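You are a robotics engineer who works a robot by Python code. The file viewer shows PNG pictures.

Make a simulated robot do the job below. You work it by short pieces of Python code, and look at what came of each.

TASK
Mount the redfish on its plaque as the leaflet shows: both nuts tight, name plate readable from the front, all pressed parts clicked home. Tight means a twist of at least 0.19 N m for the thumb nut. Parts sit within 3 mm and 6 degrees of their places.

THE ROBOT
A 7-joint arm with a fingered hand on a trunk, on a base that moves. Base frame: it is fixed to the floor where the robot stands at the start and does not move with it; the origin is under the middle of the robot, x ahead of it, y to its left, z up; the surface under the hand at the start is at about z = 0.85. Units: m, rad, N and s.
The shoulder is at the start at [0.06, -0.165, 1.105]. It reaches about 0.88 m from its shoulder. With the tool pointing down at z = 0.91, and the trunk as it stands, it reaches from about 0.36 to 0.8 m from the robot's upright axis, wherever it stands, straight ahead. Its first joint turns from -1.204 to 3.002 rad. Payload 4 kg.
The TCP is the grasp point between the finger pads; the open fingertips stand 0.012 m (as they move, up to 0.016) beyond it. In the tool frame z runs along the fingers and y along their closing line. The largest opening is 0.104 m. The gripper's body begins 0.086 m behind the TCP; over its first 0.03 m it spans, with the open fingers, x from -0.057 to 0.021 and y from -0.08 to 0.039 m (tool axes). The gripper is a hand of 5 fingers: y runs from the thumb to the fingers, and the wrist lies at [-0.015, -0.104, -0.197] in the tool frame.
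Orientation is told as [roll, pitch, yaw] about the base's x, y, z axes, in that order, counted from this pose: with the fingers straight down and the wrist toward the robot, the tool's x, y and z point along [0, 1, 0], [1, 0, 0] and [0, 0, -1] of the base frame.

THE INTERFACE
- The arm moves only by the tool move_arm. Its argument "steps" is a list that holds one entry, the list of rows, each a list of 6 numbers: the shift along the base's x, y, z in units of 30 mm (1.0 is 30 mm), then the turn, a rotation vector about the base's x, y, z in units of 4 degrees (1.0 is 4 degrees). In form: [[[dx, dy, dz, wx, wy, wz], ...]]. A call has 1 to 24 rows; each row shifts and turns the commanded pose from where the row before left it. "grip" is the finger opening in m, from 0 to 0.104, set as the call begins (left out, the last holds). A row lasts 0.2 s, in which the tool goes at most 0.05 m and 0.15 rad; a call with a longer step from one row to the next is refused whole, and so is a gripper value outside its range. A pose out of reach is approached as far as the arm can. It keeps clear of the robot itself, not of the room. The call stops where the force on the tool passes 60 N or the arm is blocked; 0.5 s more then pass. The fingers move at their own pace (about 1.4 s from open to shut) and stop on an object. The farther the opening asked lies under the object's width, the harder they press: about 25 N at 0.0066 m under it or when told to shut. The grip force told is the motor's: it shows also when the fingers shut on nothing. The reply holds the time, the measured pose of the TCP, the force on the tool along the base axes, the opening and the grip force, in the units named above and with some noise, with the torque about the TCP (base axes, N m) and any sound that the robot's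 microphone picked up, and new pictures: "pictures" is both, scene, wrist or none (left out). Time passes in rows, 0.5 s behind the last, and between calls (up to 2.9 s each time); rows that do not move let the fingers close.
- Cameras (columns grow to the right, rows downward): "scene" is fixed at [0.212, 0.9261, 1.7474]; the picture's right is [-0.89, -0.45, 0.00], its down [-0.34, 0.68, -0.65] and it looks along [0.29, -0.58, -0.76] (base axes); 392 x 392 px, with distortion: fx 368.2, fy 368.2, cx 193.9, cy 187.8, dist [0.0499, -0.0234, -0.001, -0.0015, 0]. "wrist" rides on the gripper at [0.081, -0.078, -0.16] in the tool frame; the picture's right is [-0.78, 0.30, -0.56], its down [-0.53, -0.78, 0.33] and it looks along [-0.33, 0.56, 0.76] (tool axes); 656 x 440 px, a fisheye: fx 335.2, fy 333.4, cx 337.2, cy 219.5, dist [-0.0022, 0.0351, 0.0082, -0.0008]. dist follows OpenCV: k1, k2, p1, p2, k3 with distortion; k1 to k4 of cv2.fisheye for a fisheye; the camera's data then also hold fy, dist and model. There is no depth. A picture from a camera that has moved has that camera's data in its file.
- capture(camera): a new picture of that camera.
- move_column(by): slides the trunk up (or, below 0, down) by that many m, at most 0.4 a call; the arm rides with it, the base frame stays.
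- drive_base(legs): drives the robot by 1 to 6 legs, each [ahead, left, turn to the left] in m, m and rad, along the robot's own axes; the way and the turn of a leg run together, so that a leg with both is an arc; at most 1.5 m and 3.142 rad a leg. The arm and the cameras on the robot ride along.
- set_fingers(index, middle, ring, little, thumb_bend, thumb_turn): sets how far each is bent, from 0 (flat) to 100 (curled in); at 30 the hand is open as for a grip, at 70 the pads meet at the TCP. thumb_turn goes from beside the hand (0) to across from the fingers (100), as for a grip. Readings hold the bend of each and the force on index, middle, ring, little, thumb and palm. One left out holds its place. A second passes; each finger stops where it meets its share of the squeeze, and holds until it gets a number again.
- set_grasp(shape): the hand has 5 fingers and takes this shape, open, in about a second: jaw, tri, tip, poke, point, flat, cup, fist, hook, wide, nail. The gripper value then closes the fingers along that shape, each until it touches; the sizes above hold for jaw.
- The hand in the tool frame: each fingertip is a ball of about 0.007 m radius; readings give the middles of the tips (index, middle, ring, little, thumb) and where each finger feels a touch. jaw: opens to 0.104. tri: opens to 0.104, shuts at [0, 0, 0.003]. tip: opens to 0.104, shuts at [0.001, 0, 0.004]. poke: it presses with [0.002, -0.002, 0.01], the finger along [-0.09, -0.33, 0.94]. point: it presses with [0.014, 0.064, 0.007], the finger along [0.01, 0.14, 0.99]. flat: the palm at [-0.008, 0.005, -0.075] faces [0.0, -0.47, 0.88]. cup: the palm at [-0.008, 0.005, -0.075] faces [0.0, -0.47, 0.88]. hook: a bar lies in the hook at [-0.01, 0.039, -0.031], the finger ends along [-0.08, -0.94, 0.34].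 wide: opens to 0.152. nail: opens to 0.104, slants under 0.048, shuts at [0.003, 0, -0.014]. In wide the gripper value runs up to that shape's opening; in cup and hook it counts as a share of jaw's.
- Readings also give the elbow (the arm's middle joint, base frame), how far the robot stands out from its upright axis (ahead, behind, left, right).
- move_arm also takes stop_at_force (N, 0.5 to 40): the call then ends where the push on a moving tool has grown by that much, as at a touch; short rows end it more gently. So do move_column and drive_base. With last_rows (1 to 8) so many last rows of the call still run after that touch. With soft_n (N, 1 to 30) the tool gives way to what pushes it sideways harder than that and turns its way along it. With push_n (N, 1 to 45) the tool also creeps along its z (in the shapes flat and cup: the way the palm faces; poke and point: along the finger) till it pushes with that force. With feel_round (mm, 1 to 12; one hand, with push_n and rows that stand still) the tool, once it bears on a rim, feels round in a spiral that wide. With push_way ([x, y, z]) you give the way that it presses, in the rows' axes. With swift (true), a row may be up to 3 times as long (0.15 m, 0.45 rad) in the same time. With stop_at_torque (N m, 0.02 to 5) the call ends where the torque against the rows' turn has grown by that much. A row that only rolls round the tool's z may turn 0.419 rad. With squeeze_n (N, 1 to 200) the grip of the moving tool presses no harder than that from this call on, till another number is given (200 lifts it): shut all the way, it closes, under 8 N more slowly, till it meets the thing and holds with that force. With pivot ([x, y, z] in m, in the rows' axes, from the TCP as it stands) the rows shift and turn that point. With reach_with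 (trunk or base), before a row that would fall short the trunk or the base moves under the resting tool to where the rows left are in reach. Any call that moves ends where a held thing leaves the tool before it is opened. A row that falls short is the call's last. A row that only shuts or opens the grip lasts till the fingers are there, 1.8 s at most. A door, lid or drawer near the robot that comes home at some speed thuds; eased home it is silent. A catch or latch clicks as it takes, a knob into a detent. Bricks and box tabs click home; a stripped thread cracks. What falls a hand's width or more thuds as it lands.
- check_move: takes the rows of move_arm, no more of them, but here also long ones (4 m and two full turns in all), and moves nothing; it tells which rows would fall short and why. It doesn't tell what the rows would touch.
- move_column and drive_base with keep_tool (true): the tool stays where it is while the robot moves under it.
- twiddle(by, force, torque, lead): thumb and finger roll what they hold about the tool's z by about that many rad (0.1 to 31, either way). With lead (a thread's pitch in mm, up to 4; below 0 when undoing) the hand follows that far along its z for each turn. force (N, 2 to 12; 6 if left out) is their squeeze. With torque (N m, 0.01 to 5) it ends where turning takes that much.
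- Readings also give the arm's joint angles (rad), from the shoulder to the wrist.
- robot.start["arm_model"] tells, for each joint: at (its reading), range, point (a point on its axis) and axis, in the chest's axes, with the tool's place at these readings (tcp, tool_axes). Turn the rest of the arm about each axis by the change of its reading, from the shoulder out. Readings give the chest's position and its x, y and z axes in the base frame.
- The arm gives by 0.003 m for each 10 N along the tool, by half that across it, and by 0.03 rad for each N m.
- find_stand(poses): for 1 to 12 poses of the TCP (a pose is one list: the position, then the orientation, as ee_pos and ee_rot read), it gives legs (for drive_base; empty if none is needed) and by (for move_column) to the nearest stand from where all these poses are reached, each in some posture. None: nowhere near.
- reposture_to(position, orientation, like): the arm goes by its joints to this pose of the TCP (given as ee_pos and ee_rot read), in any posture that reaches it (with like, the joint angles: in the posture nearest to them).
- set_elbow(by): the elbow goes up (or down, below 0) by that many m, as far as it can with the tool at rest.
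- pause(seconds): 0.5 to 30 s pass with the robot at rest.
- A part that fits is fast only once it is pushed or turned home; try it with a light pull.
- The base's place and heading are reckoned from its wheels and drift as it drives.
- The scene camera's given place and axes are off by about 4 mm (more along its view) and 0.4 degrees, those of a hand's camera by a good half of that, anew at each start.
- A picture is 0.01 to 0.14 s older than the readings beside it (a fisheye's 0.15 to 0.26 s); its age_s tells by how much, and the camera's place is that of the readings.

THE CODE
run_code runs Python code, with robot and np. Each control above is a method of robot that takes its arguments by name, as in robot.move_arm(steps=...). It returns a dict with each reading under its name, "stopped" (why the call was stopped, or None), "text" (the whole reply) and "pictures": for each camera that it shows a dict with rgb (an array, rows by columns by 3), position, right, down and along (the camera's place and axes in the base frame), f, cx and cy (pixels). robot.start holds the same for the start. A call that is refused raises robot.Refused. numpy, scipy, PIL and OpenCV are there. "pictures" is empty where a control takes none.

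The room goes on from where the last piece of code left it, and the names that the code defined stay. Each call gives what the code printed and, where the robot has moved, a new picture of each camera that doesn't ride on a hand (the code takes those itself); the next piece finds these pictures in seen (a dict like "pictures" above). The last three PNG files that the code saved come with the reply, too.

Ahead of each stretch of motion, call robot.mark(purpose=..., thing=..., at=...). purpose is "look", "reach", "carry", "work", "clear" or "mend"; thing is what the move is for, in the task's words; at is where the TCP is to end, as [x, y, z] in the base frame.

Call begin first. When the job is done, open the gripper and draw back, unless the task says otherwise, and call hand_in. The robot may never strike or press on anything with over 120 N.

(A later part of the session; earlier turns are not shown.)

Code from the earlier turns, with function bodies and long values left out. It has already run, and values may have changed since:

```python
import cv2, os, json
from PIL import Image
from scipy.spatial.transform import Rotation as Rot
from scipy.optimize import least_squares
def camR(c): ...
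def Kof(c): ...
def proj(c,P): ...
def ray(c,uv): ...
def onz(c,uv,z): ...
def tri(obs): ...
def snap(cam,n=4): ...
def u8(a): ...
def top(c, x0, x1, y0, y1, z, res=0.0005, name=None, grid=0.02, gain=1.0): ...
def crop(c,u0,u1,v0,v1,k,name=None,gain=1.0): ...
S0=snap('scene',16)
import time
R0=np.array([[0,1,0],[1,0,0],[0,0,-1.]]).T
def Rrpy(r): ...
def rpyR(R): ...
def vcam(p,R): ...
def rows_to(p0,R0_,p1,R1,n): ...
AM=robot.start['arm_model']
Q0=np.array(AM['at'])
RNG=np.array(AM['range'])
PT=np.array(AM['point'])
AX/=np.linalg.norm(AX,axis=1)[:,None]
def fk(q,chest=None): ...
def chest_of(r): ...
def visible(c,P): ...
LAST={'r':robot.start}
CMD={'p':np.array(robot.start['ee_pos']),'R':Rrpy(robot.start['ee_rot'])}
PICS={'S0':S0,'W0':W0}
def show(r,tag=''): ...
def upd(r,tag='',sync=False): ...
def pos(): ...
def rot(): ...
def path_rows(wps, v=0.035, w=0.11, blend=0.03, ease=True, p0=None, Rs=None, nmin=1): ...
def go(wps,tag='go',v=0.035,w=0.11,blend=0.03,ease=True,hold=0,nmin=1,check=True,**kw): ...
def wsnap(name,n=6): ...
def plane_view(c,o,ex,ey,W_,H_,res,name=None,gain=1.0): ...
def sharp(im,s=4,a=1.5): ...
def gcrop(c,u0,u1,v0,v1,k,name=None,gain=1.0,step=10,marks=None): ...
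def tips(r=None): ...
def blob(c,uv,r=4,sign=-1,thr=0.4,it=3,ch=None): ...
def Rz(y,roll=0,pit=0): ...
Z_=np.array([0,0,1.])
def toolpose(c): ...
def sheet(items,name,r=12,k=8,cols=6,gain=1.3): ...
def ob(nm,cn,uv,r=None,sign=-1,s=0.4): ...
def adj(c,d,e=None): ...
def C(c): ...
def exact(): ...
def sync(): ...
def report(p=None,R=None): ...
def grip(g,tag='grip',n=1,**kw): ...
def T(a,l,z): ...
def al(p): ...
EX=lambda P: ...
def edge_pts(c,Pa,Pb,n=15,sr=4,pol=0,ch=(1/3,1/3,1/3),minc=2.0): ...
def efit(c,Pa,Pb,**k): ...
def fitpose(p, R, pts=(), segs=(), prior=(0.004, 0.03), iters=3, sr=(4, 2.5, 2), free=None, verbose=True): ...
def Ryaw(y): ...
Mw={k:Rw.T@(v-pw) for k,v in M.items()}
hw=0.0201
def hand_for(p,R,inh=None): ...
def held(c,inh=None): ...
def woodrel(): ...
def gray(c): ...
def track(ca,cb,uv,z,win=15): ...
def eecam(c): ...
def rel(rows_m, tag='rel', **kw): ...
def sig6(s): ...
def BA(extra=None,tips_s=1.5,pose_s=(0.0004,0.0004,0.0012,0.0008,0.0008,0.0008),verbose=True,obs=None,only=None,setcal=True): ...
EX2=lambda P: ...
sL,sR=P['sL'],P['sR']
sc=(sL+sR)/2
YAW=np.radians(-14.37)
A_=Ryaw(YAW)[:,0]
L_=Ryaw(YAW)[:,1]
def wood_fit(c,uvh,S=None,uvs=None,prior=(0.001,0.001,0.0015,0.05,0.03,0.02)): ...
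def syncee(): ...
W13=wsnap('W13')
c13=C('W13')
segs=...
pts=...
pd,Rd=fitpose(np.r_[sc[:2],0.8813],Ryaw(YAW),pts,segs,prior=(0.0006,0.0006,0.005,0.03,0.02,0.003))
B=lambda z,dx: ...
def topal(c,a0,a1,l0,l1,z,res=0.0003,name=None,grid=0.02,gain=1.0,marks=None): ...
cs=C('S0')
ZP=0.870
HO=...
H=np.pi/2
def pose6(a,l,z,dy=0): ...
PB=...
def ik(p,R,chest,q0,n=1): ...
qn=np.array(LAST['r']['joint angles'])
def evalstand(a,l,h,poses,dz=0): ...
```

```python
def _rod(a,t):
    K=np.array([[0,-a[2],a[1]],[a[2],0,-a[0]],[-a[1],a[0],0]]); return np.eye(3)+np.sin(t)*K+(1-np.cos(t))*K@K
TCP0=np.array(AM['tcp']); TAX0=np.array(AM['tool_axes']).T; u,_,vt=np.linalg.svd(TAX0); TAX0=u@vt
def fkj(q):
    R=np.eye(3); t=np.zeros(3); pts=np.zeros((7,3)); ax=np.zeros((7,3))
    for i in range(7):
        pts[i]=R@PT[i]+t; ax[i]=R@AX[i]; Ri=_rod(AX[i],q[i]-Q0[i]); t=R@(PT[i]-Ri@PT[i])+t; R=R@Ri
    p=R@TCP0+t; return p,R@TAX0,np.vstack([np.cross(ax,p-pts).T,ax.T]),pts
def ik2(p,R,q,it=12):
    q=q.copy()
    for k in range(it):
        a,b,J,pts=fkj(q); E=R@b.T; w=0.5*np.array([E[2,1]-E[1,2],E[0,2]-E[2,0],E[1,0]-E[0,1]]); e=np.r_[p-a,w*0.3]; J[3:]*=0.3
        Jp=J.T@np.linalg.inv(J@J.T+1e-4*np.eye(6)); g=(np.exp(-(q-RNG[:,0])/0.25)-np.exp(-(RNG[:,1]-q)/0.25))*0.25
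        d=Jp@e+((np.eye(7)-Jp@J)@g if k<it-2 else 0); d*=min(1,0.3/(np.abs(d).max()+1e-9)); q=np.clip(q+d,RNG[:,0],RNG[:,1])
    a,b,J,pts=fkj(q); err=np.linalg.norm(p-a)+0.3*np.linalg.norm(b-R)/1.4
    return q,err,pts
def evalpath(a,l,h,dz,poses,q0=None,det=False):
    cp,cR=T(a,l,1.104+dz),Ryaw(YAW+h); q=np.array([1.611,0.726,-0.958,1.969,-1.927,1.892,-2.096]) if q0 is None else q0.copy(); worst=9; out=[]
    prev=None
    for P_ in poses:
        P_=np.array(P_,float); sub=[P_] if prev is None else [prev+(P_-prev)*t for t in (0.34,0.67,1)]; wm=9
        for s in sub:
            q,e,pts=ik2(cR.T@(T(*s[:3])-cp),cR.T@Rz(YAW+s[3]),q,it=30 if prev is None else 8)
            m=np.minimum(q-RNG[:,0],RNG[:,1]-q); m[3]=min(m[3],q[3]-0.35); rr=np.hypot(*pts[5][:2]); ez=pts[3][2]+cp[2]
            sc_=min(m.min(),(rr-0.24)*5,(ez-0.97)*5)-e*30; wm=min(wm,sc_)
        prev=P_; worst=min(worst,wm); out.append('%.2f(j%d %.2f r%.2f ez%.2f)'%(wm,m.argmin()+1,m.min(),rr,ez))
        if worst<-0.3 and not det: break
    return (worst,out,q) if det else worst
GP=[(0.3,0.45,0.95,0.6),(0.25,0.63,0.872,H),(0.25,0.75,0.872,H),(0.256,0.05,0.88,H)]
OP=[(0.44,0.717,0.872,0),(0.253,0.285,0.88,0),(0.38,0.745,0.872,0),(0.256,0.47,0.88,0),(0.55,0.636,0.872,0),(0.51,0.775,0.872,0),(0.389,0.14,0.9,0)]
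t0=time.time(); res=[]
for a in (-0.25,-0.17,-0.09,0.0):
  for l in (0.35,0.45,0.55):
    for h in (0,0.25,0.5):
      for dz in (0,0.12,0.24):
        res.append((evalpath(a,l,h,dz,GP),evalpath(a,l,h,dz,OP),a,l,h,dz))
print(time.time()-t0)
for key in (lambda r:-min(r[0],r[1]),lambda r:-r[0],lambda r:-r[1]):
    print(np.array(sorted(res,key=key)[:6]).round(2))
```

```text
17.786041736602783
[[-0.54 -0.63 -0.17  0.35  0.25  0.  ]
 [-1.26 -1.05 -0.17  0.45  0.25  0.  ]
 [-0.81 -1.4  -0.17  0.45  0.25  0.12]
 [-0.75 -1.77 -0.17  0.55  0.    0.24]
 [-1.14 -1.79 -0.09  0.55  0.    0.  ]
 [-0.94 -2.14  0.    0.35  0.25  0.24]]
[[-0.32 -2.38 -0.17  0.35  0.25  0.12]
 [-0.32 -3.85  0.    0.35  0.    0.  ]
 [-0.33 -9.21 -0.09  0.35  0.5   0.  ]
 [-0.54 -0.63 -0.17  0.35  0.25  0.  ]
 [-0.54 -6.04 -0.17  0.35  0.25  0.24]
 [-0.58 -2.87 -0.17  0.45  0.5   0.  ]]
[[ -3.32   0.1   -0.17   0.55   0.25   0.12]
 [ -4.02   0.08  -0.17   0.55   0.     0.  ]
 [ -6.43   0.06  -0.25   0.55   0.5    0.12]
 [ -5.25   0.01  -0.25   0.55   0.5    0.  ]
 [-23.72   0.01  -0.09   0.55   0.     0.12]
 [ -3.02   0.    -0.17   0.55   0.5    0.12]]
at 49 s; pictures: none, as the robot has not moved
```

```python
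def ik2(p,R,q,it=12):
    q=q.copy()
    for k in range(it+4):
        a,b,J,pts=fkj(q); E=R@b.T; w=Rot.from_matrix(E).as_rotvec(); e=np.r_[p-a,w*0.3]; J[3:]*=0.3
        act=np.ones(7)
        for _ in range(2):
            Ja=J*act; d=Ja.T@np.linalg.solve(Ja@Ja.T+2e-5*np.eye(6),e)
            if k<it and act.all():
                n=np.linalg.svd(J)[2][-1]; g=(np.exp(-(q-RNG[:,0])/0.25)-np.exp(-(RNG[:,1]-q)/0.25)); d=d+n*np.clip(0.2*(n@g),-0.08,0.08)
            d*=min(1,0.3/(np.abs(d).max()+1e-9)); bad=((q+d<RNG[:,0])&(q<=RNG[:,0]+1e-6))|((q+d>RNG[:,1])&(q>=RNG[:,1]-1e-6))
            if not bad.any(): break
            act[bad]=0
        q=np.clip(q+d,RNG[:,0],RNG[:,1])
    a,b,J,pts=fkj(q); err=np.linalg.norm(p-a)+0.3*np.linalg.norm(b-R)/1.4
    return q,err,pts
for s in [(-0.17,0.35,0.25,0),(-0.17,0.55,0.25,0.12),(0.107,0.49,0.25,0.2),(-0.1,0.5,0,0.2),(-0.2,0.5,0,0.2)]:
    print(s); print(evalpath(*s,GP,det=True)); print(evalpath(*s,OP,det=True))
```

```text
(-0.17, 0.35, 0.25, 0)
(np.float64(-11.23904312158226), ['0.35(j4 0.35 r0.39 ez1.10)', '-1.44(j7 0.00 r0.47 ez1.09)', '-3.66(j7 0.00 r0.53 ez1.08)', '-11.24(j4 0.00 r0.37 ez1.10)'], array([ 2.3671,  1.5985, -2.0669,  2.5133, -1.6366,  1.2788, -3.002 ]))
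(np.float64(-10.963524111854229), ['0.05(j2 0.05 r0.62 ez1.09)', '-0.33(j4 0.00 r0.34 ez1.13)', '0.02(j2 0.02 r0.59 ez1.11)', '0.32(j4 0.32 r0.34 ez1.18)', '-0.49(j4 -0.29 r0.67 ez1.08)', '-7.04(j4 -0.29 r0.67 ez1.08)', '-10.96(j4 -0.32 r0.78 ez1.11)'], array([ 1.6112,  0.3409, -1.9299,  0.0349, -1.323 ,  1.4337, -3.002 ]))
(-0.17, 0.55, 0.25, 0.12)
(np.float64(-29.125195583805223), ['0.22(j4 0.22 r0.43 ez1.19)', '-0.12(j3 0.00 r0.43 ez1.31)', '0.01(j3 0.06 r0.45 ez1.32)', '-29.13(j1 0.00 r0.80 ez1.26)'], array([ 2.9671,  1.4863, -2.5656,  0.6585, -2.8623, -2.0071, -2.2182]))
(np.float64(0.10321711352843742), ['0.46(j5 0.46 r0.53 ez1.16)', '0.16(j5 0.16 r0.42 ez1.23)', '0.17(j5 0.47 r0.48 ez1.16)', '0.10(j4 0.10 r0.34 ez1.19)', '0.31(j5 0.65 r0.62 ez1.17)', '0.44(j2 0.44 r0.61 ez1.16)', '0.29(j7 0.29 r0.62 ez1.22)'], array([ 1.4725,  1.6747, -1.8716,  1.6653, -1.8734,  0.5614, -2.7097]))
(0.107, 0.49, 0.25, 0.2)
(np.float64(-4.874125807331274), ['-3.85(j4 0.00 r0.22 ez1.13)', '-4.87(j5 0.00 r0.17 ez1.02)', '-1.77(j5 0.06 r0.22 ez1.07)', '-1.99(j5 0.00 r0.58 ez1.38)'], array([-0.257 ,  1.8606, -1.3892,  1.6599, -2.8623, -0.8695, -3.002 ]))
(np.float64(-5.972735577400973), ['0.33(j2 0.33 r0.31 ez1.20)', '-5.97(j3 0.00 r0.13 ez1.13)', '-1.59(j2 0.16 r0.29 ez1.20)', '-2.05(j3 0.00 r0.07 ez1.15)', '-0.47(j3 0.37 r0.36 ez1.25)', '0.27(j2 0.27 r0.40 ez1.21)', '-2.34(j3 0.14 r0.41 ez1.28)'], array([ 1.605 ,  2.3864, -2.4223,  2.2729, -2.7062,  0.4258, -2.3983]))
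(-0.1, 0.5, 0, 0.2)
(np.float64(-6.482923156557252), ['0.23(j4 0.23 r0.34 ez1.17)', '0.21(j7 0.21 r0.37 ez1.25)', '0.30(j2 0.30 r0.39 ez1.26)', '-6.48(j4 -0.32 r0.72 ez1.11)'], array([ 0.7906,  0.7236, -2.5001,  0.0349, -2.7932, -1.949 , -2.4804]))
(np.float64(-2.772954486689416), ['0.23(j2 0.23 r0.48 ez1.19)', '-2.77(j5 0.00 r0.36 ez1.13)', '0.01(j2 0.16 r0.44 ez1.20)', '0.01(j5 0.01 r0.26 ez1.24)', '0.21(j2 0.32 r0.56 ez1.21)', '-1.19(j2 0.00 r0.56 ez1.14)', '0.15(j5 0.45 r0.54 ez1.26)'], array([ 1.0418,  1.3646, -1.6157,  1.7991, -2.4142,  0.5493, -2.2081]))
(-0.2, 0.5, 0, 0.2)
(np.float64(-3.533882253349193), ['0.49(j5 0.49 r0.44 ez1.19)', '-1.79(j3 0.00 r0.46 ez1.35)', '-0.00(j3 0.00 r0.49 ez1.31)', '-3.53(j4 -0.32 r0.77 ez1.17)'], array([ 1.0825,  0.7002, -2.5656,  0.0349, -2.8623, -1.7156, -2.3932]))
(np.float64(-17.31108882175584), ['0.06(j2 0.06 r0.57 ez1.18)', '0.02(j5 0.02 r0.42 ez1.24)', '0.10(j2 0.10 r0.53 ez1.18)', '0.12(j5 0.12 r0.35 ez1.23)', '-2.06(j4 -0.32 r0.62 ez1.18)', '-8.27(j4 -0.32 r0.61 ez1.17)', '-17.31(j4 -0.32 r0.64 ez1.20)'], array([ 1.2619, -0.4014, -2.5656,  0.0349, -1.1121,  1.2135, -2.4607]))
at 49 s; pictures: none, as the robot has not moved
```

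```python
KK=[np.array([[0,-a[2],a[1]],[a[2],0,-a[0]],[-a[1],a[0],0]]) for a in AX]
def fkv(q):
    N=len(q); R=np.tile(np.eye(3),(N,1,1)); t=np.zeros((N,3)); pts=np.zeros((N,7,3)); ax=np.zeros((N,7,3))
    for i in range(7):
        pts[:,i]=R@PT[i]+t; ax[:,i]=R@AX[i]; d=(q[:,i]-Q0[i])[:,None,None]; Ri=np.eye(3)+np.sin(d)*KK[i]+(1-np.cos(d))*(KK[i]@KK[i])
        t=(R@(PT[i]-Ri@PT[i])[...,None])[...,0]+t; R=R@Ri
    p=R@TCP0+t; J=np.concatenate([np.cross(ax,p[:,None]-pts),0.3*ax],2).transpose(0,2,1); return p,R@TAX0,J,pts
def ikv(p,R,q,it=50):
    q=q.copy()
    for k in range(it+6):
        a,b,J,pts=fkv(q); w=Rot.from_matrix(R@b.transpose(0,2,1)).as_rotvec(); e=np.c_[p-a,0.3*w]
        Jp=J.transpose(0,2,1)@np.linalg.inv(J@J.transpose(0,2,1)+5e-5*np.eye(6)); d=(Jp@e[...,None])[...,0]
        if k<it:
            g=np.exp(-(q-RNG[:,0])/0.2)-np.exp(-(RNG[:,1]-q)/0.2); n=g-(Jp@(J@g[...,None]))[...,0]; d+=n*np.minimum(0.3,0.06/(np.linalg.norm(n,axis=1,keepdims=True)+1e-9))
        d*=np.minimum(1,0.3/(np.abs(d).max(1,keepdims=True)+1e-9)); q=np.clip(q+d,RNG[:,0]-0.3,RNG[:,1]+0.3)
    a,b,J,pts=fkv(q); err=np.linalg.norm(p-a,axis=1)+0.2*np.linalg.norm((b-R).reshape(-1,9),axis=1)
    m=np.minimum(q-RNG[:,0],RNG[:,1]-q); m[:,3]=np.minimum(m[:,3],q[:,3]-0.45)
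    return q,np.minimum(m.min(1),(np.hypot(pts[:,5,0],pts[:,5,1])-0.24)*6)-err*30,pts
gx=np.arange(0.0,0.81,0.05); gy=np.arange(-0.7,0.61,0.05); gyaw=np.radians(np.arange(-90,106,15)); gz=np.array([-0.23,-0.35,-0.47])
Gd=np.stack(np.meshgrid(gx,gy,gz,gyaw,indexing='ij'),-1).reshape(-1,4); Rg=Rot.from_euler('z',Gd[:,3:4]).as_matrix()@R0
t0=time.time()
wr=Gd[:,:3]+Rg@np.array([-0.015,-0.104,-0.197]); az=np.arctan2(wr[:,1]+0.162,wr[:,0]-0.057)
q0=np.tile([1.5,0.0,-1.57,1.6,-2.0,1.4,-1.8],(len(Gd),1)); q0[:,1]=np.clip(0.8-az,-0.3,2.4)
qs,mg,pts=ikv(Gd[:,:3],Rg,q0,40); print(time.time()-t0)
mg=np.where((qs[:,5]>0)&(qs[:,4]<0),mg,-1); MG=np.clip(mg,-1,1).reshape(len(gx),len(gy),3,len(gyaw))
import scipy.interpolate as si
MI=si.RegularGridInterpolator((gx,gy,gz[::-1],gyaw),MG[:,:,::-1],bounds_error=False,fill_value=-1)
rowsI=[]
for iz in range(3):
    rowsI.append(np.hstack([cv2.putText(cv2.resize(cv2.applyColorMap(u8(np.pad(MG[::-1,::-1,iz,iy],1)*400),cv2.COLORMAP_VIRIDIS)[...,::-1].copy(),None,fx=7,fy=7,interpolation=0),'%d'%np.degrees(gyaw[iy]+1e-6),(3,12),0,0.4,(255,255,255)) for iy in range(0,13,2)]))
Image.fromarray(np.vstack(rowsI)).save('a.png')
def standscore(a,l,h,dz,poses):
    P_=np.array(poses,float); P_=np.vstack([P_[i]+(P_[i+1]-P_[i])*t for i in range(len(P_)-1) for t in (0,0.25,0.5,0.75)]+[P_[-1]])
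    d=P_[:,:2]-[a,l]; c,s=np.cos(h),np.sin(h); return MI(np.c_[c*d[:,0]+s*d[:,1],-s*d[:,0]+c*d[:,1],np.clip(P_[:,2]-1.104-dz,-0.47,-0.23),P_[:,3]-h])
def search(poses,n=6,hs=np.arange(-0.6,1.4,0.15),dzs=(0,0.12,0.24)):
    res=[(standscore(a,l,h,dz,poses).min(),a,l,h,dz) for a in np.arange(-0.35,0.06,0.05) for l in np.arange(-0.2,0.9,0.05) for h in hs for dz in dzs]
    res.sort(reverse=True); print(np.array(res[:n]).round(2)); return res
GP=[(0.25,0.63,0.872,H),(0.25,0.75,0.872,H),(0.256,0.05,0.88,H)]
rG=search(GP); rO=search(OP)
```

```text
18.243640661239624
[[-0.21  0.05  0.15  0.6   0.12]
 [-0.23  0.05  0.1   0.75  0.12]
 [-0.26  0.05  0.5   0.3   0.12]
 [-0.26 -0.    0.05  1.2   0.12]
 [-0.27  0.05  0.55  0.3   0.24]
 [-0.29  0.05  0.1   0.9   0.12]]
[[ 0.14 -0.25  0.5   0.75  0.12]
 [ 0.13 -0.2   0.55  0.3   0.12]
 [ 0.1  -0.25  0.45  0.9   0.12]
 [ 0.1  -0.2   0.5   0.45  0.12]
 [ 0.1  -0.25  0.5   0.6   0.  ]
 [ 0.09 -0.15  0.55  0.15  0.12]]
at 49 s; pictures: a.png
```

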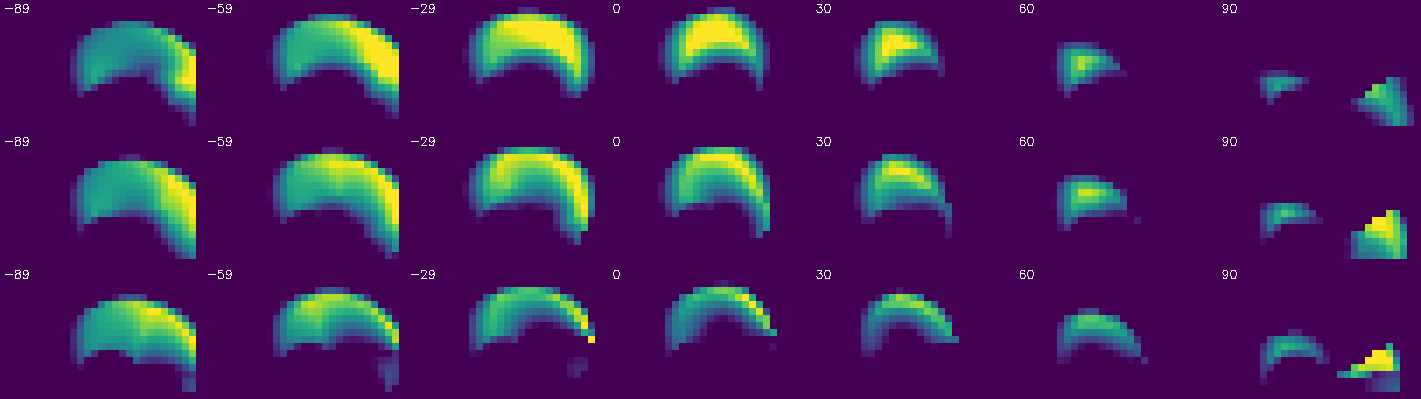

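```python
GP=[(0.25,0.63,0.872,-H),(0.25,0.75,0.872,-H),(0.256,0.05,0.88,-H)]
rG=search(GP,hs=np.arange(-0.9,0.8,0.15))
rA=search(GP+[(0.256,0.16,0.88,-H)]+OP,hs=np.arange(-0.9,0.8,0.15),n=10)
OP2=[(0.44,0.717,0.872,-0.0),(0.253,0.285,0.88,0),(0.38,0.745,0.872,0),(0.256,0.47,0.88,0)]
rA=search(GP+[(0.256,0.16,0.88,-H)]+OP2,hs=np.arange(-0.9,0.8,0.15),n=10)
```

```text
[[ 0.35 -0.15  0.75  0.    0.24]
 [ 0.35 -0.2   0.75  0.    0.12]
 [ 0.34 -0.15  0.8  -0.15  0.12]
 [ 0.34 -0.1   0.75  0.    0.24]
 [ 0.32 -0.2   0.7   0.    0.12]
 [ 0.32 -0.15  0.7   0.    0.24]]
[[ 0.08 -0.15  0.6   0.    0.12]
 [ 0.02 -0.15  0.6   0.    0.  ]
 [-0.01 -0.1   0.6   0.    0.12]
 [-0.02 -0.2   0.6   0.    0.  ]
 [-0.05 -0.15  0.55  0.    0.  ]
 [-0.05 -0.1   0.55  0.    0.12]
 [-0.05 -0.15  0.55  0.    0.12]
 [-0.06 -0.1   0.6  -0.15  0.  ]
 [-0.06 -0.1   0.6  -0.15  0.12]
 [-0.06 -0.15  0.6  -0.15  0.  ]]
[[ 0.3  -0.25  0.7   0.    0.12]
 [ 0.27 -0.2   0.7   0.    0.12]
 [ 0.24 -0.25  0.7   0.    0.  ]
 [ 0.22 -0.2   0.7   0.    0.  ]
 [ 0.21 -0.3   0.7   0.    0.  ]
 [ 0.2  -0.2   0.65  0.    0.12]
 [ 0.2  -0.15  0.75  0.    0.12]
 [ 0.19 -0.2   0.65  0.    0.  ]
 [ 0.19 -0.25  0.65  0.    0.  ]
 [ 0.18 -0.15  0.7  -0.15  0.12]]
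at 49 s; pictures: none, as the robot has not moved
```

```python
print(al(onz(C('S0'),[(391,391),(391,300),(200,391),(300,391)],0)))
for a,l,dz in [(-0.17,0.66,0.12),(-0.18,0.68,0.12),(-0.15,0.66,0.12),(-0.2,0.66,0.1)]:
    print(a,l,standscore(a,l,0,dz,GP).min().round(2),standscore(a,l,0,dz,OP2).min().round(2),[max((round(standscore(a,l,0,dz,[(*p,y),(*p,y)]).min(),2),round(y,1)) for y in np.arange(-1,0.8,0.2)) for p in [(0.55,0.636,0.872),(0.51,0.775,0.872),(0.389,0.46,0.9),(0.389,0.14,0.9)]])
def drive_to(a,l,h,tag='drive',**kw):
    x,y,th=LAST['r']['robot x, y, heading']; tgt=T(a,l,0)[:2]; dth=YAW+h-th; d=Ryaw(-th)[:2,:2]@(tgt-[x,y])
    V=np.eye(2) if abs(dth)<1e-4 else np.array([[np.sin(dth),-(1-np.cos(dth))],[1-np.cos(dth),np.sin(dth)]])/dth
    lg=np.linalg.solve(V,d); print('leg',lg,dth,'target',tgt)
    r=upd(robot.drive_base(legs=[[float(lg[0]),float(lg[1]),float(dth)]],**kw),tag); syncee(); print(r['robot x, y, heading'],r['chest position']); return r
robot.mark(purpose='clear',thing='driftwood',at=[0.428,0.1,1.017])
r=upd(robot.move_column(by=0.12),'column'); syncee()
g=T(0.253,0.63,0.872); robot.mark(purpose='reach',thing='grass tuft',at=[float(x) for x in g])
r=drive_to(-0.17,0.67,0)
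W14=wsnap('W14'); gcrop(W14,0,656,0,440,2,'a.png',step=50)
```

```text
[[-0.4079  0.1327  0.    ]
 [-0.2549 -0.2586  0.    ]
 [ 0.1958  0.6586  0.    ]
 [-0.122   0.3832  0.    ]]
-0.17 0.66 0.23 0.17 [(np.float64(0.52), np.float64(-0.0)), (np.float64(0.44), np.float64(0.2)), (np.float64(0.54), np.float64(0.2)), (np.float64(0.66), np.float64(-0.6))]
-0.18 0.68 0.28 0.2 [(np.float64(0.49), np.float64(-0.0)), (np.float64(0.48), np.float64(0.2)), (np.float64(0.52), np.float64(0.2)), (np.float64(0.66), np.float64(-0.8))]
-0.15 0.66 0.23 0.12 [(np.float64(0.63), np.float64(0.2)), (np.float64(0.5), np.float64(0.4)), (np.float64(0.51), np.float64(0.2)), (np.float64(0.65), np.float64(-0.6))]
-0.2 0.66 0.23 0.22 [(np.float64(0.39), np.float64(-0.0)), (np.float64(0.29), np.float64(0.2)), (np.float64(0.56), np.float64(-0.0)), (np.float64(0.67), np.float64(-0.8))]
column t=50.8 pos [0.4274, 0.101, 1.0137] rot [0.004, -0.002, -0.255] F [0.7, 0.4, -0.2] M [0.0, 0.0, -0.02] w 0.0034 gf 0.1 ff [0.0, 0.0, 0.1, 0.0, 0.0, 0.0] 
leg [-0.0837  0.6896] -0.24580381351158515 target [0.0016 0.6912]
drive t=54.6 pos [0.439, 0.6829, 1.0155] rot [0.004, -0.004, -0.496] F [-0.1, 0.5, -1.1] M [-0.01, 0.0, 0.02] w 0.0034 gf 0.0 ff [0.0, 0.0, 0.0, 0.0, 0.0, 0.0] 
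[-0.003, 0.6861, -0.235] [0.0024, 0.6855, 1.224]
at 55 s; pictures: scene, a.png
```

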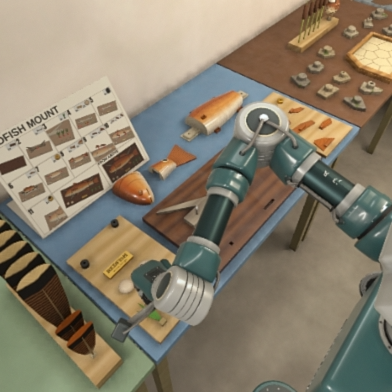

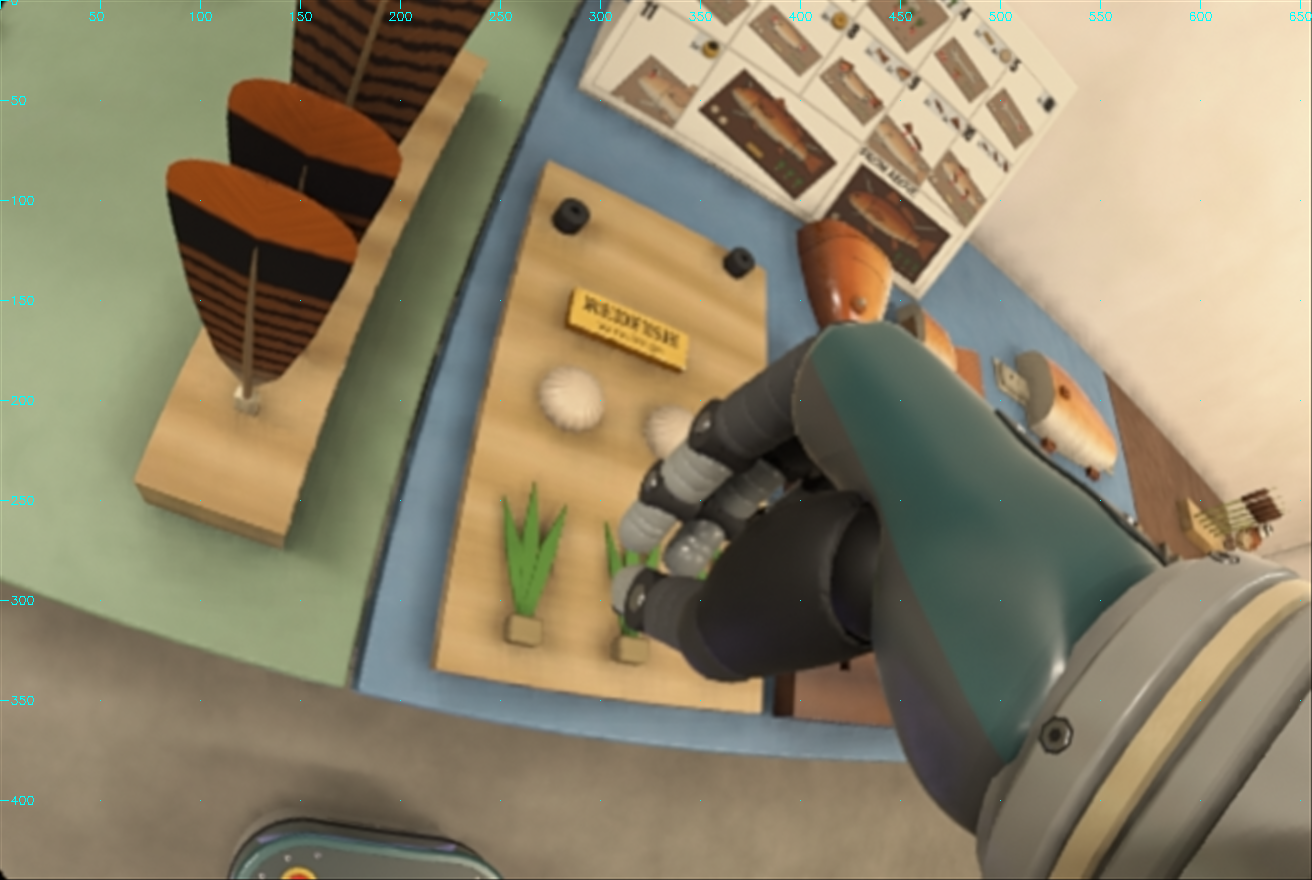

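```python
c=C('W14'); cs=C('S0')
for nm,a,b in [('f1 right',(178,124),(92,322.5)),('f1 left',(84,86),(67.5,345)),('f2 right',(200,80),(81.5,311)),('sp1',(369,128.5),(113.7,221.7)),('sp2',(285,104.5),(84,262)),('g3',(261.5,314),(162.3,320.7)),('g2',(315.5,324.5),(178,301.7)),('trayFL',(217,334),(160,342)),('trayBL',(274,80),(66,261))]:
    X,e=tri([(c,a),(cs,b)]); print(nm,al(X),e)
print(al(onz(cs,[(50,265),(0,222)],1.0)))
r=upd(robot.set_grasp(shape='tip'),'tip'); print(r['fingertips'],r['bend'])
topal(c,0.2,0.6,0.56,0.84,0.872,res=0.0004,name='a.png');
```

```text
f1 right [0.2959 0.8778 1.0442] [array([-1.2,  0.3]), array([ 0.1, -0.3])]
f1 left [0.3019 0.9324 1.0354] [array([-1.4,  1.2]), array([-0.1, -0.5])]
f2 right [0.3283 0.8775 1.0448] [array([ 0.4, -0. ]), array([-0.1,  0.1])]
sp1 [0.5618 0.6357 0.8672] [array([1.3, 1.9]), array([-1.3,  0.2])]
sp2 [0.5127 0.7778 0.879 ] [array([2.8, 1.5]), array([-1.4,  1. ])]
g3 [0.2591 0.743  0.8411] [array([ 0.3, -0.2]), array([0. , 0.2])]
g2 [0.2568 0.6874 0.8602] [array([-0.1,  0.1]), array([-0. , -0.1])]
trayFL [0.2279 0.7846 0.8406] [array([ 2.2, -0.1]), array([-0.4,  0.9])]
trayBL [0.5545 0.8032 0.8728] [array([1.3, 0.5]), array([-0.6,  0.5])]
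[[0.4895 0.8521 1.    ]
 [0.6809 0.8608 1.    ]]
tip t=55.5 pos [0.4386, 0.6813, 1.0153] rot [0.006, -0.004, -0.496] F [0.7, -0.4, 0.9] M [0.06, 0.03, 0.0] w 0.0945 gf 0.0 ff [0.0, 0.0, 0.0, 0.0, 0.0, 0.0] 
[[0.0014, 0.0575, 0.0016], [-0.0086, -0.0036, -0.0457], [-0.0245, -0.0096, -0.0507], [-0.0364, -0.0085, -0.0569], [0.0001, -0.0583, 0.002]] [31.0, 92.0, 93.0, 93.0, 31.0, 98.0]
at 56 s; pictures: scene, a.png
```

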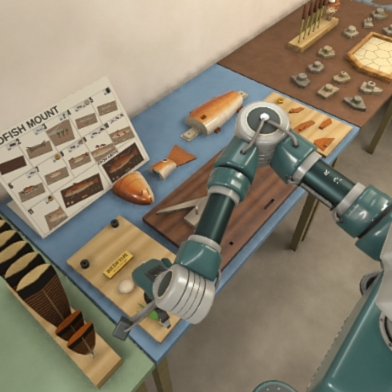

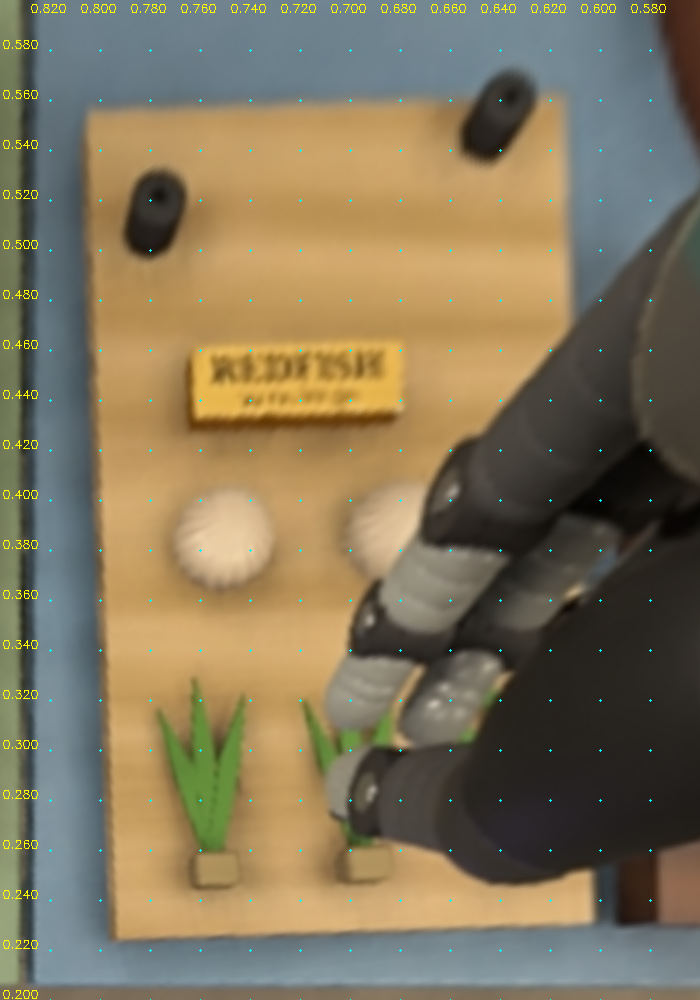

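```python
S6=PICS['S6']=snap('scene',6)
for uv in [(68,242),(142,266),(243,32),(233,24)]: print('rack top',al(onz(c,uv,0.87)))
print('rack bottom',al(onz(c,[(69,249),(141.5,273.5)],0.85)))
foot=onz(c,(123.5,201),0.88); print('foot',al(foot),al(onz(cs,(92.5,355),0.88)))
def onplane(c,uv,p0,n):
    v=ray(c,uv); p=np.array(c['position']); t=((p0-p)@n)/(v@n); return np.squeeze(p+v*t[:,None])
print(al(onplane(c,[(178,124),(84,86),(130,84),(165,150)],foot,A_)))
print(al(onplane(cs,[(92,322.5),(67.5,345),(95,340)],foot-0.002*A_,A_)))
gcrop(S6,0,230,200,392,5.5,'a.png'); gcrop(S0,0,140,200,392,5.5,'b.png');
```

```text
rack top [0.2645 0.9461 0.87  ]
rack top [0.2661 0.8751 0.87  ]
rack top [0.6269 0.8748 0.87  ]
rack top [0.6344 0.8941 0.87  ]
rack bottom [[0.2629 0.948  0.85  ]
 [0.2635 0.8741 0.85  ]]
foot [0.3149 0.9104 0.88  ] [0.3122 0.9063 0.88  ]
[[0.3149 0.8797 1.0189]
 [0.3149 0.9398 1.0191]
 [0.3149 0.9115 1.0356]
 [0.3149 0.8829 0.9878]]
[[0.3129 0.8744 1.0058]
 [0.3129 0.9322 1.0094]
 [0.3129 0.8862 0.9296]]
at 58 s; pictures: a.png, b.png
```

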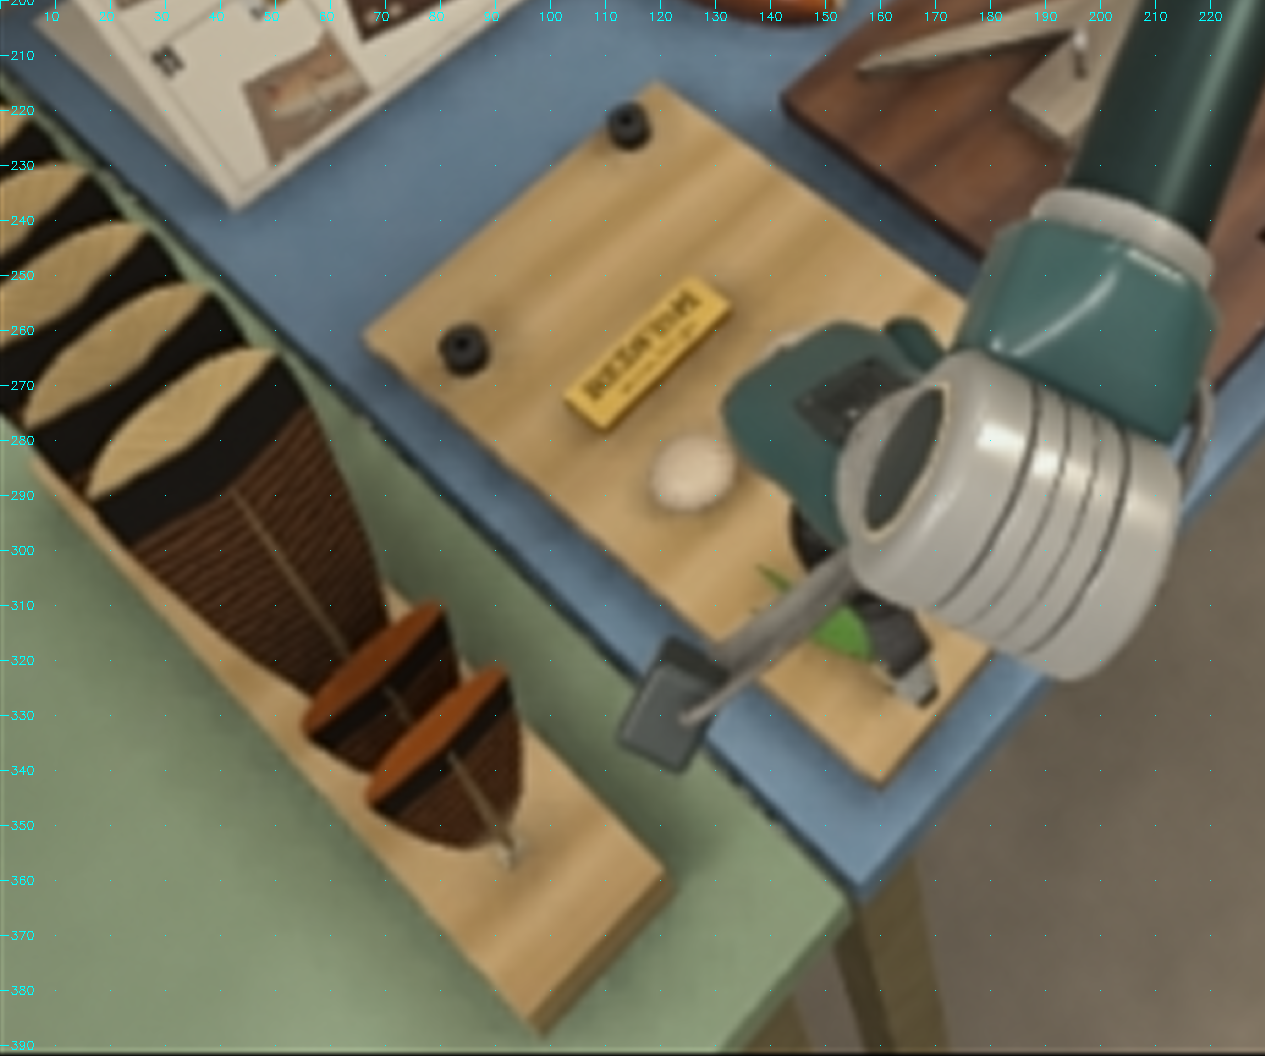

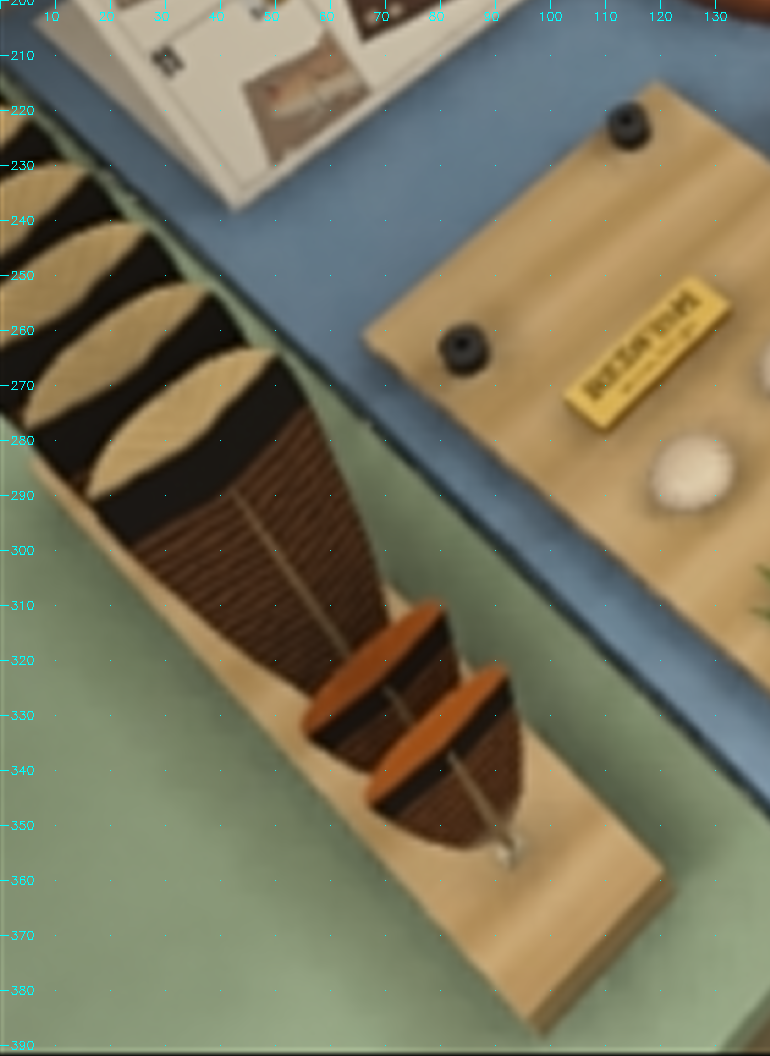

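```python
TY=YAW+np.radians(2.0)
def syncx(): CMD['p'],CMD['R']=exact(); return CMD['p']
syncx(); g=T(0.257,0.636,0.872)
r=go([(T(0.26,0.68,0.99),Rz(YAW-0.75)),(T(0.255,0.636,0.912),Rz(TY-H))],grip=0.034,v=0.03,w=0.125,blend=0.03,hold=2); report(); print(r['joint angles'],r['fingertips'])
W15=wsnap('W15'); gcrop(W15,0,656,0,440,2,'a.png',step=50,marks=proj(C(W15),tips()))
topal(C(W15),0.2,0.38,0.44,0.8,0.872,res=0.0003,name='b.png');
```

```text
go t=63.8 pos [0.4048, 0.5539, 0.9123] rot [-0.001, 0.001, -1.785] F [0.1, -0.4, 0.7] M [-0.01, 0.02, 0.01] w 0.0359 gf 0.1 ff [0.1, 0.0, 0.0, 0.0, 0.1, 0.0] 
   | mean force: [-0.03, -0.15, -0.06] | joints allow a turn about the tool's z of: [3.316, -2.618]
   err [-0.1  1.1  0.3] [0.07 0.04 0.1 ]
   exact [0.4055 0.5556 0.9126] err [0.6 2.8 0.6] [0.19 0.12 0.14]
[1.651, 0.204, -2.007, 1.826, -1.592, 1.791, 0.012] [[-0.0001, 0.0237, 0.0041], [-0.0084, -0.0044, -0.0465], [-0.0257, -0.0064, -0.0552], [-0.0354, -0.0081, -0.0613], [0.0009, -0.0254, 0.0021]]
at 64 s; pictures: scene, a.png, b.png
```

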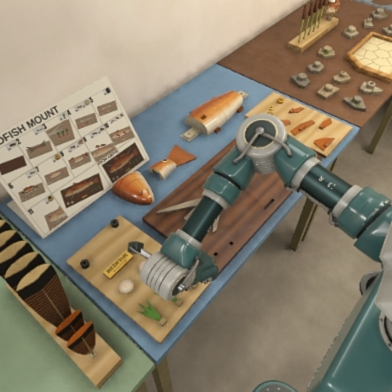

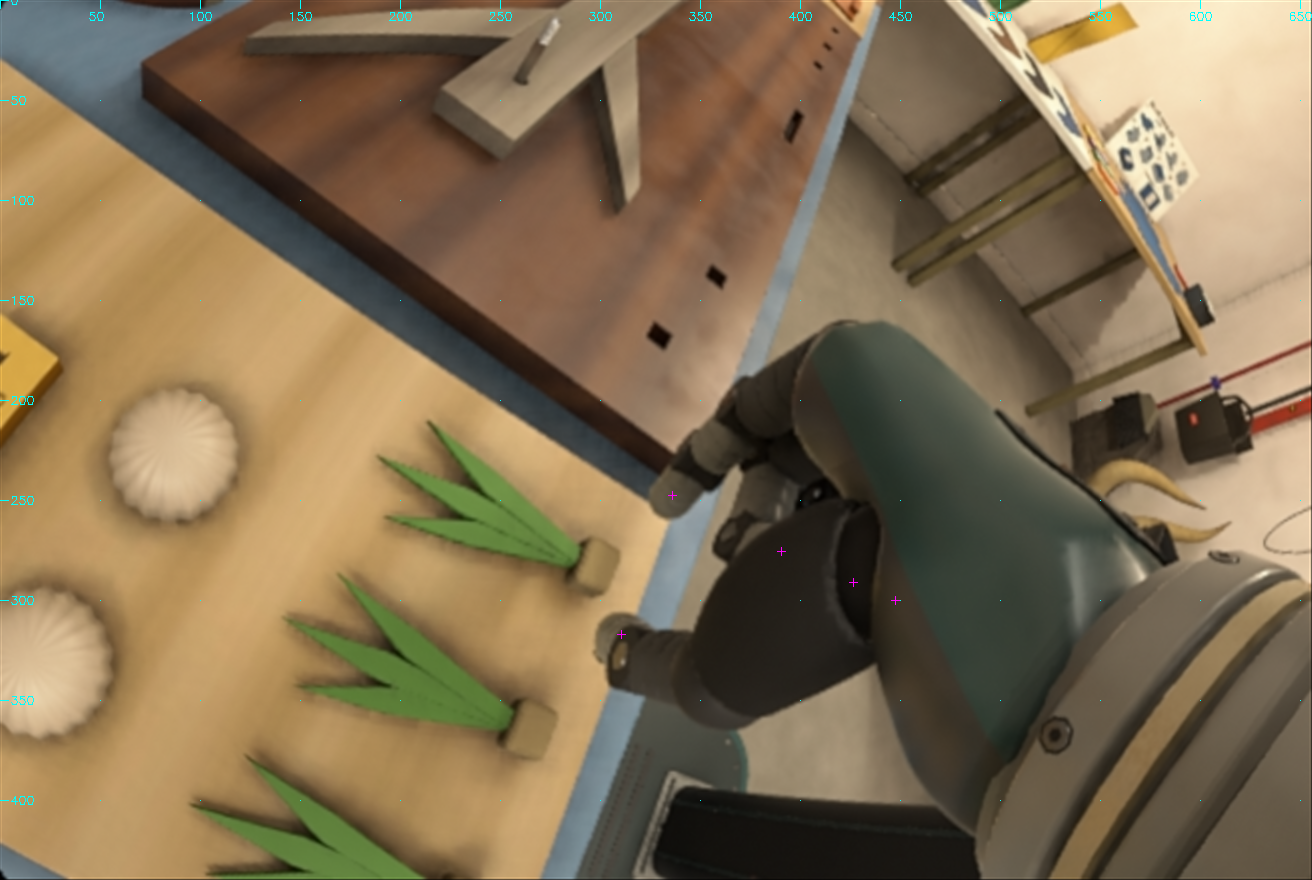

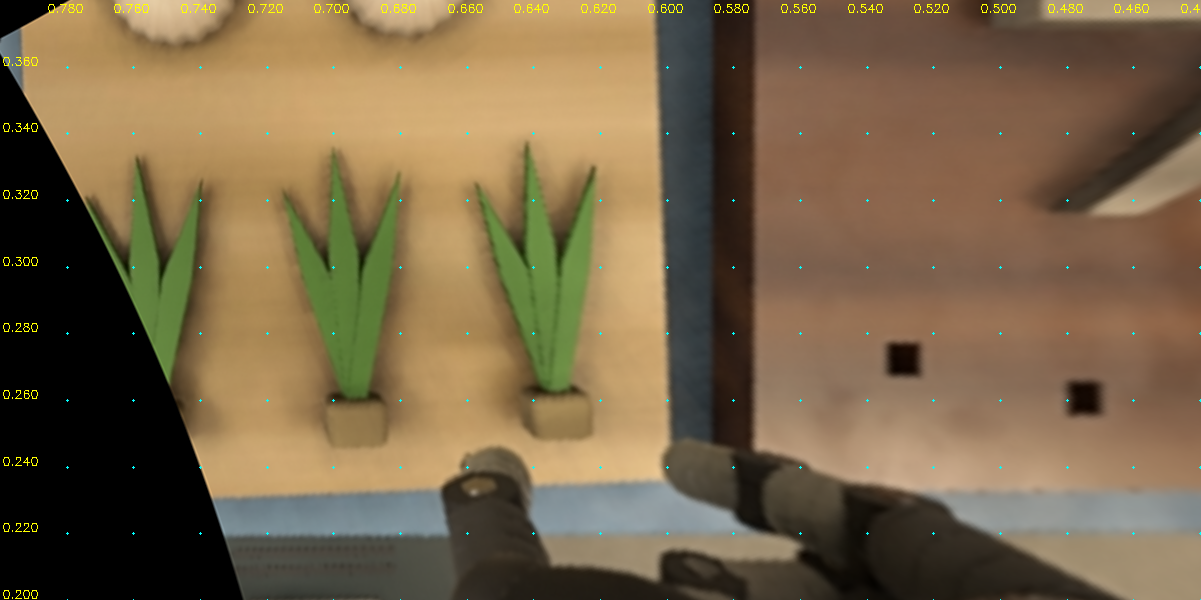

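```python
for k,c_ in PICS.items():
    if 'ee' in c_: p,R=toolpose(c_); print(k,((np.array(c_['ee'][0])-p)*1e3).round(1),round(rpyR(R)[2],2))
im=np.hstack([gcrop(W15,270,320,255,310,12,step=5,gain=1.4),gcrop(W15,240,290,335,390,12,step=5,gain=1.4)]); Image.fromarray(im).save('a.png')
im=np.hstack([gcrop(W14,240,290,290,340,12,step=5,gain=1.2),gcrop(W14,290,340,295,345,12,step=5,gain=1.2)]); Image.fromarray(im).save('b.png')
sheet([('t3m','W14',(267,240.5)),('t3r','W14',(283.5,252)),('t3l','W14',(251,246)),('t2l','W14',(302,260)),('shL','W14',(286,199)),('pl','W14',(342.5,185)),('h1','W14',(422,332)),
('t3m','W15',(95,401)),('t3r','W15',(123,377)),('t3l','W15',(103,436)),('t2l','W15',(148,343.5)),('shL','W15',(20,331)),('pl','W15',(30,183)),('h1','W15',(329,167.5))],'c.png',cols=7)
```

```text
W0 [-1.2  0.1 -1.7] -0.0
W1 [0.1 0.7 0.4] 0.2
W2 [-0.6 -0.6 -0.1] -0.25
W3 [ 1.  -0.8  0.7] -0.25
W4 [ 1.  -0.9  0.7] -0.25
W5 [ 1.1 -0.4 -0.7] -0.25
W6 [ 1.  -0.3 -2. ] -0.22
W7 [ 0.7 -0.7  1.6] -0.22
W8 [ 0.8 -0.7  1.6] -0.22
W9 [ 0.8 -1.7  0.6] -0.22
W10 [1.6 0.1 0.1] -0.22
W11 [1.6 1.1 0.8] -0.21
W12 [1.6 1.1 0.8] -0.21
W13 [ 1.6 -1.3 -0.1] -0.26
W14 [ 0.8 -0.4 -0.9] -0.49
W15 [-0.7 -1.7 -0.3] -1.78
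at 64 s; pictures: a.png, b.png, c.png
```

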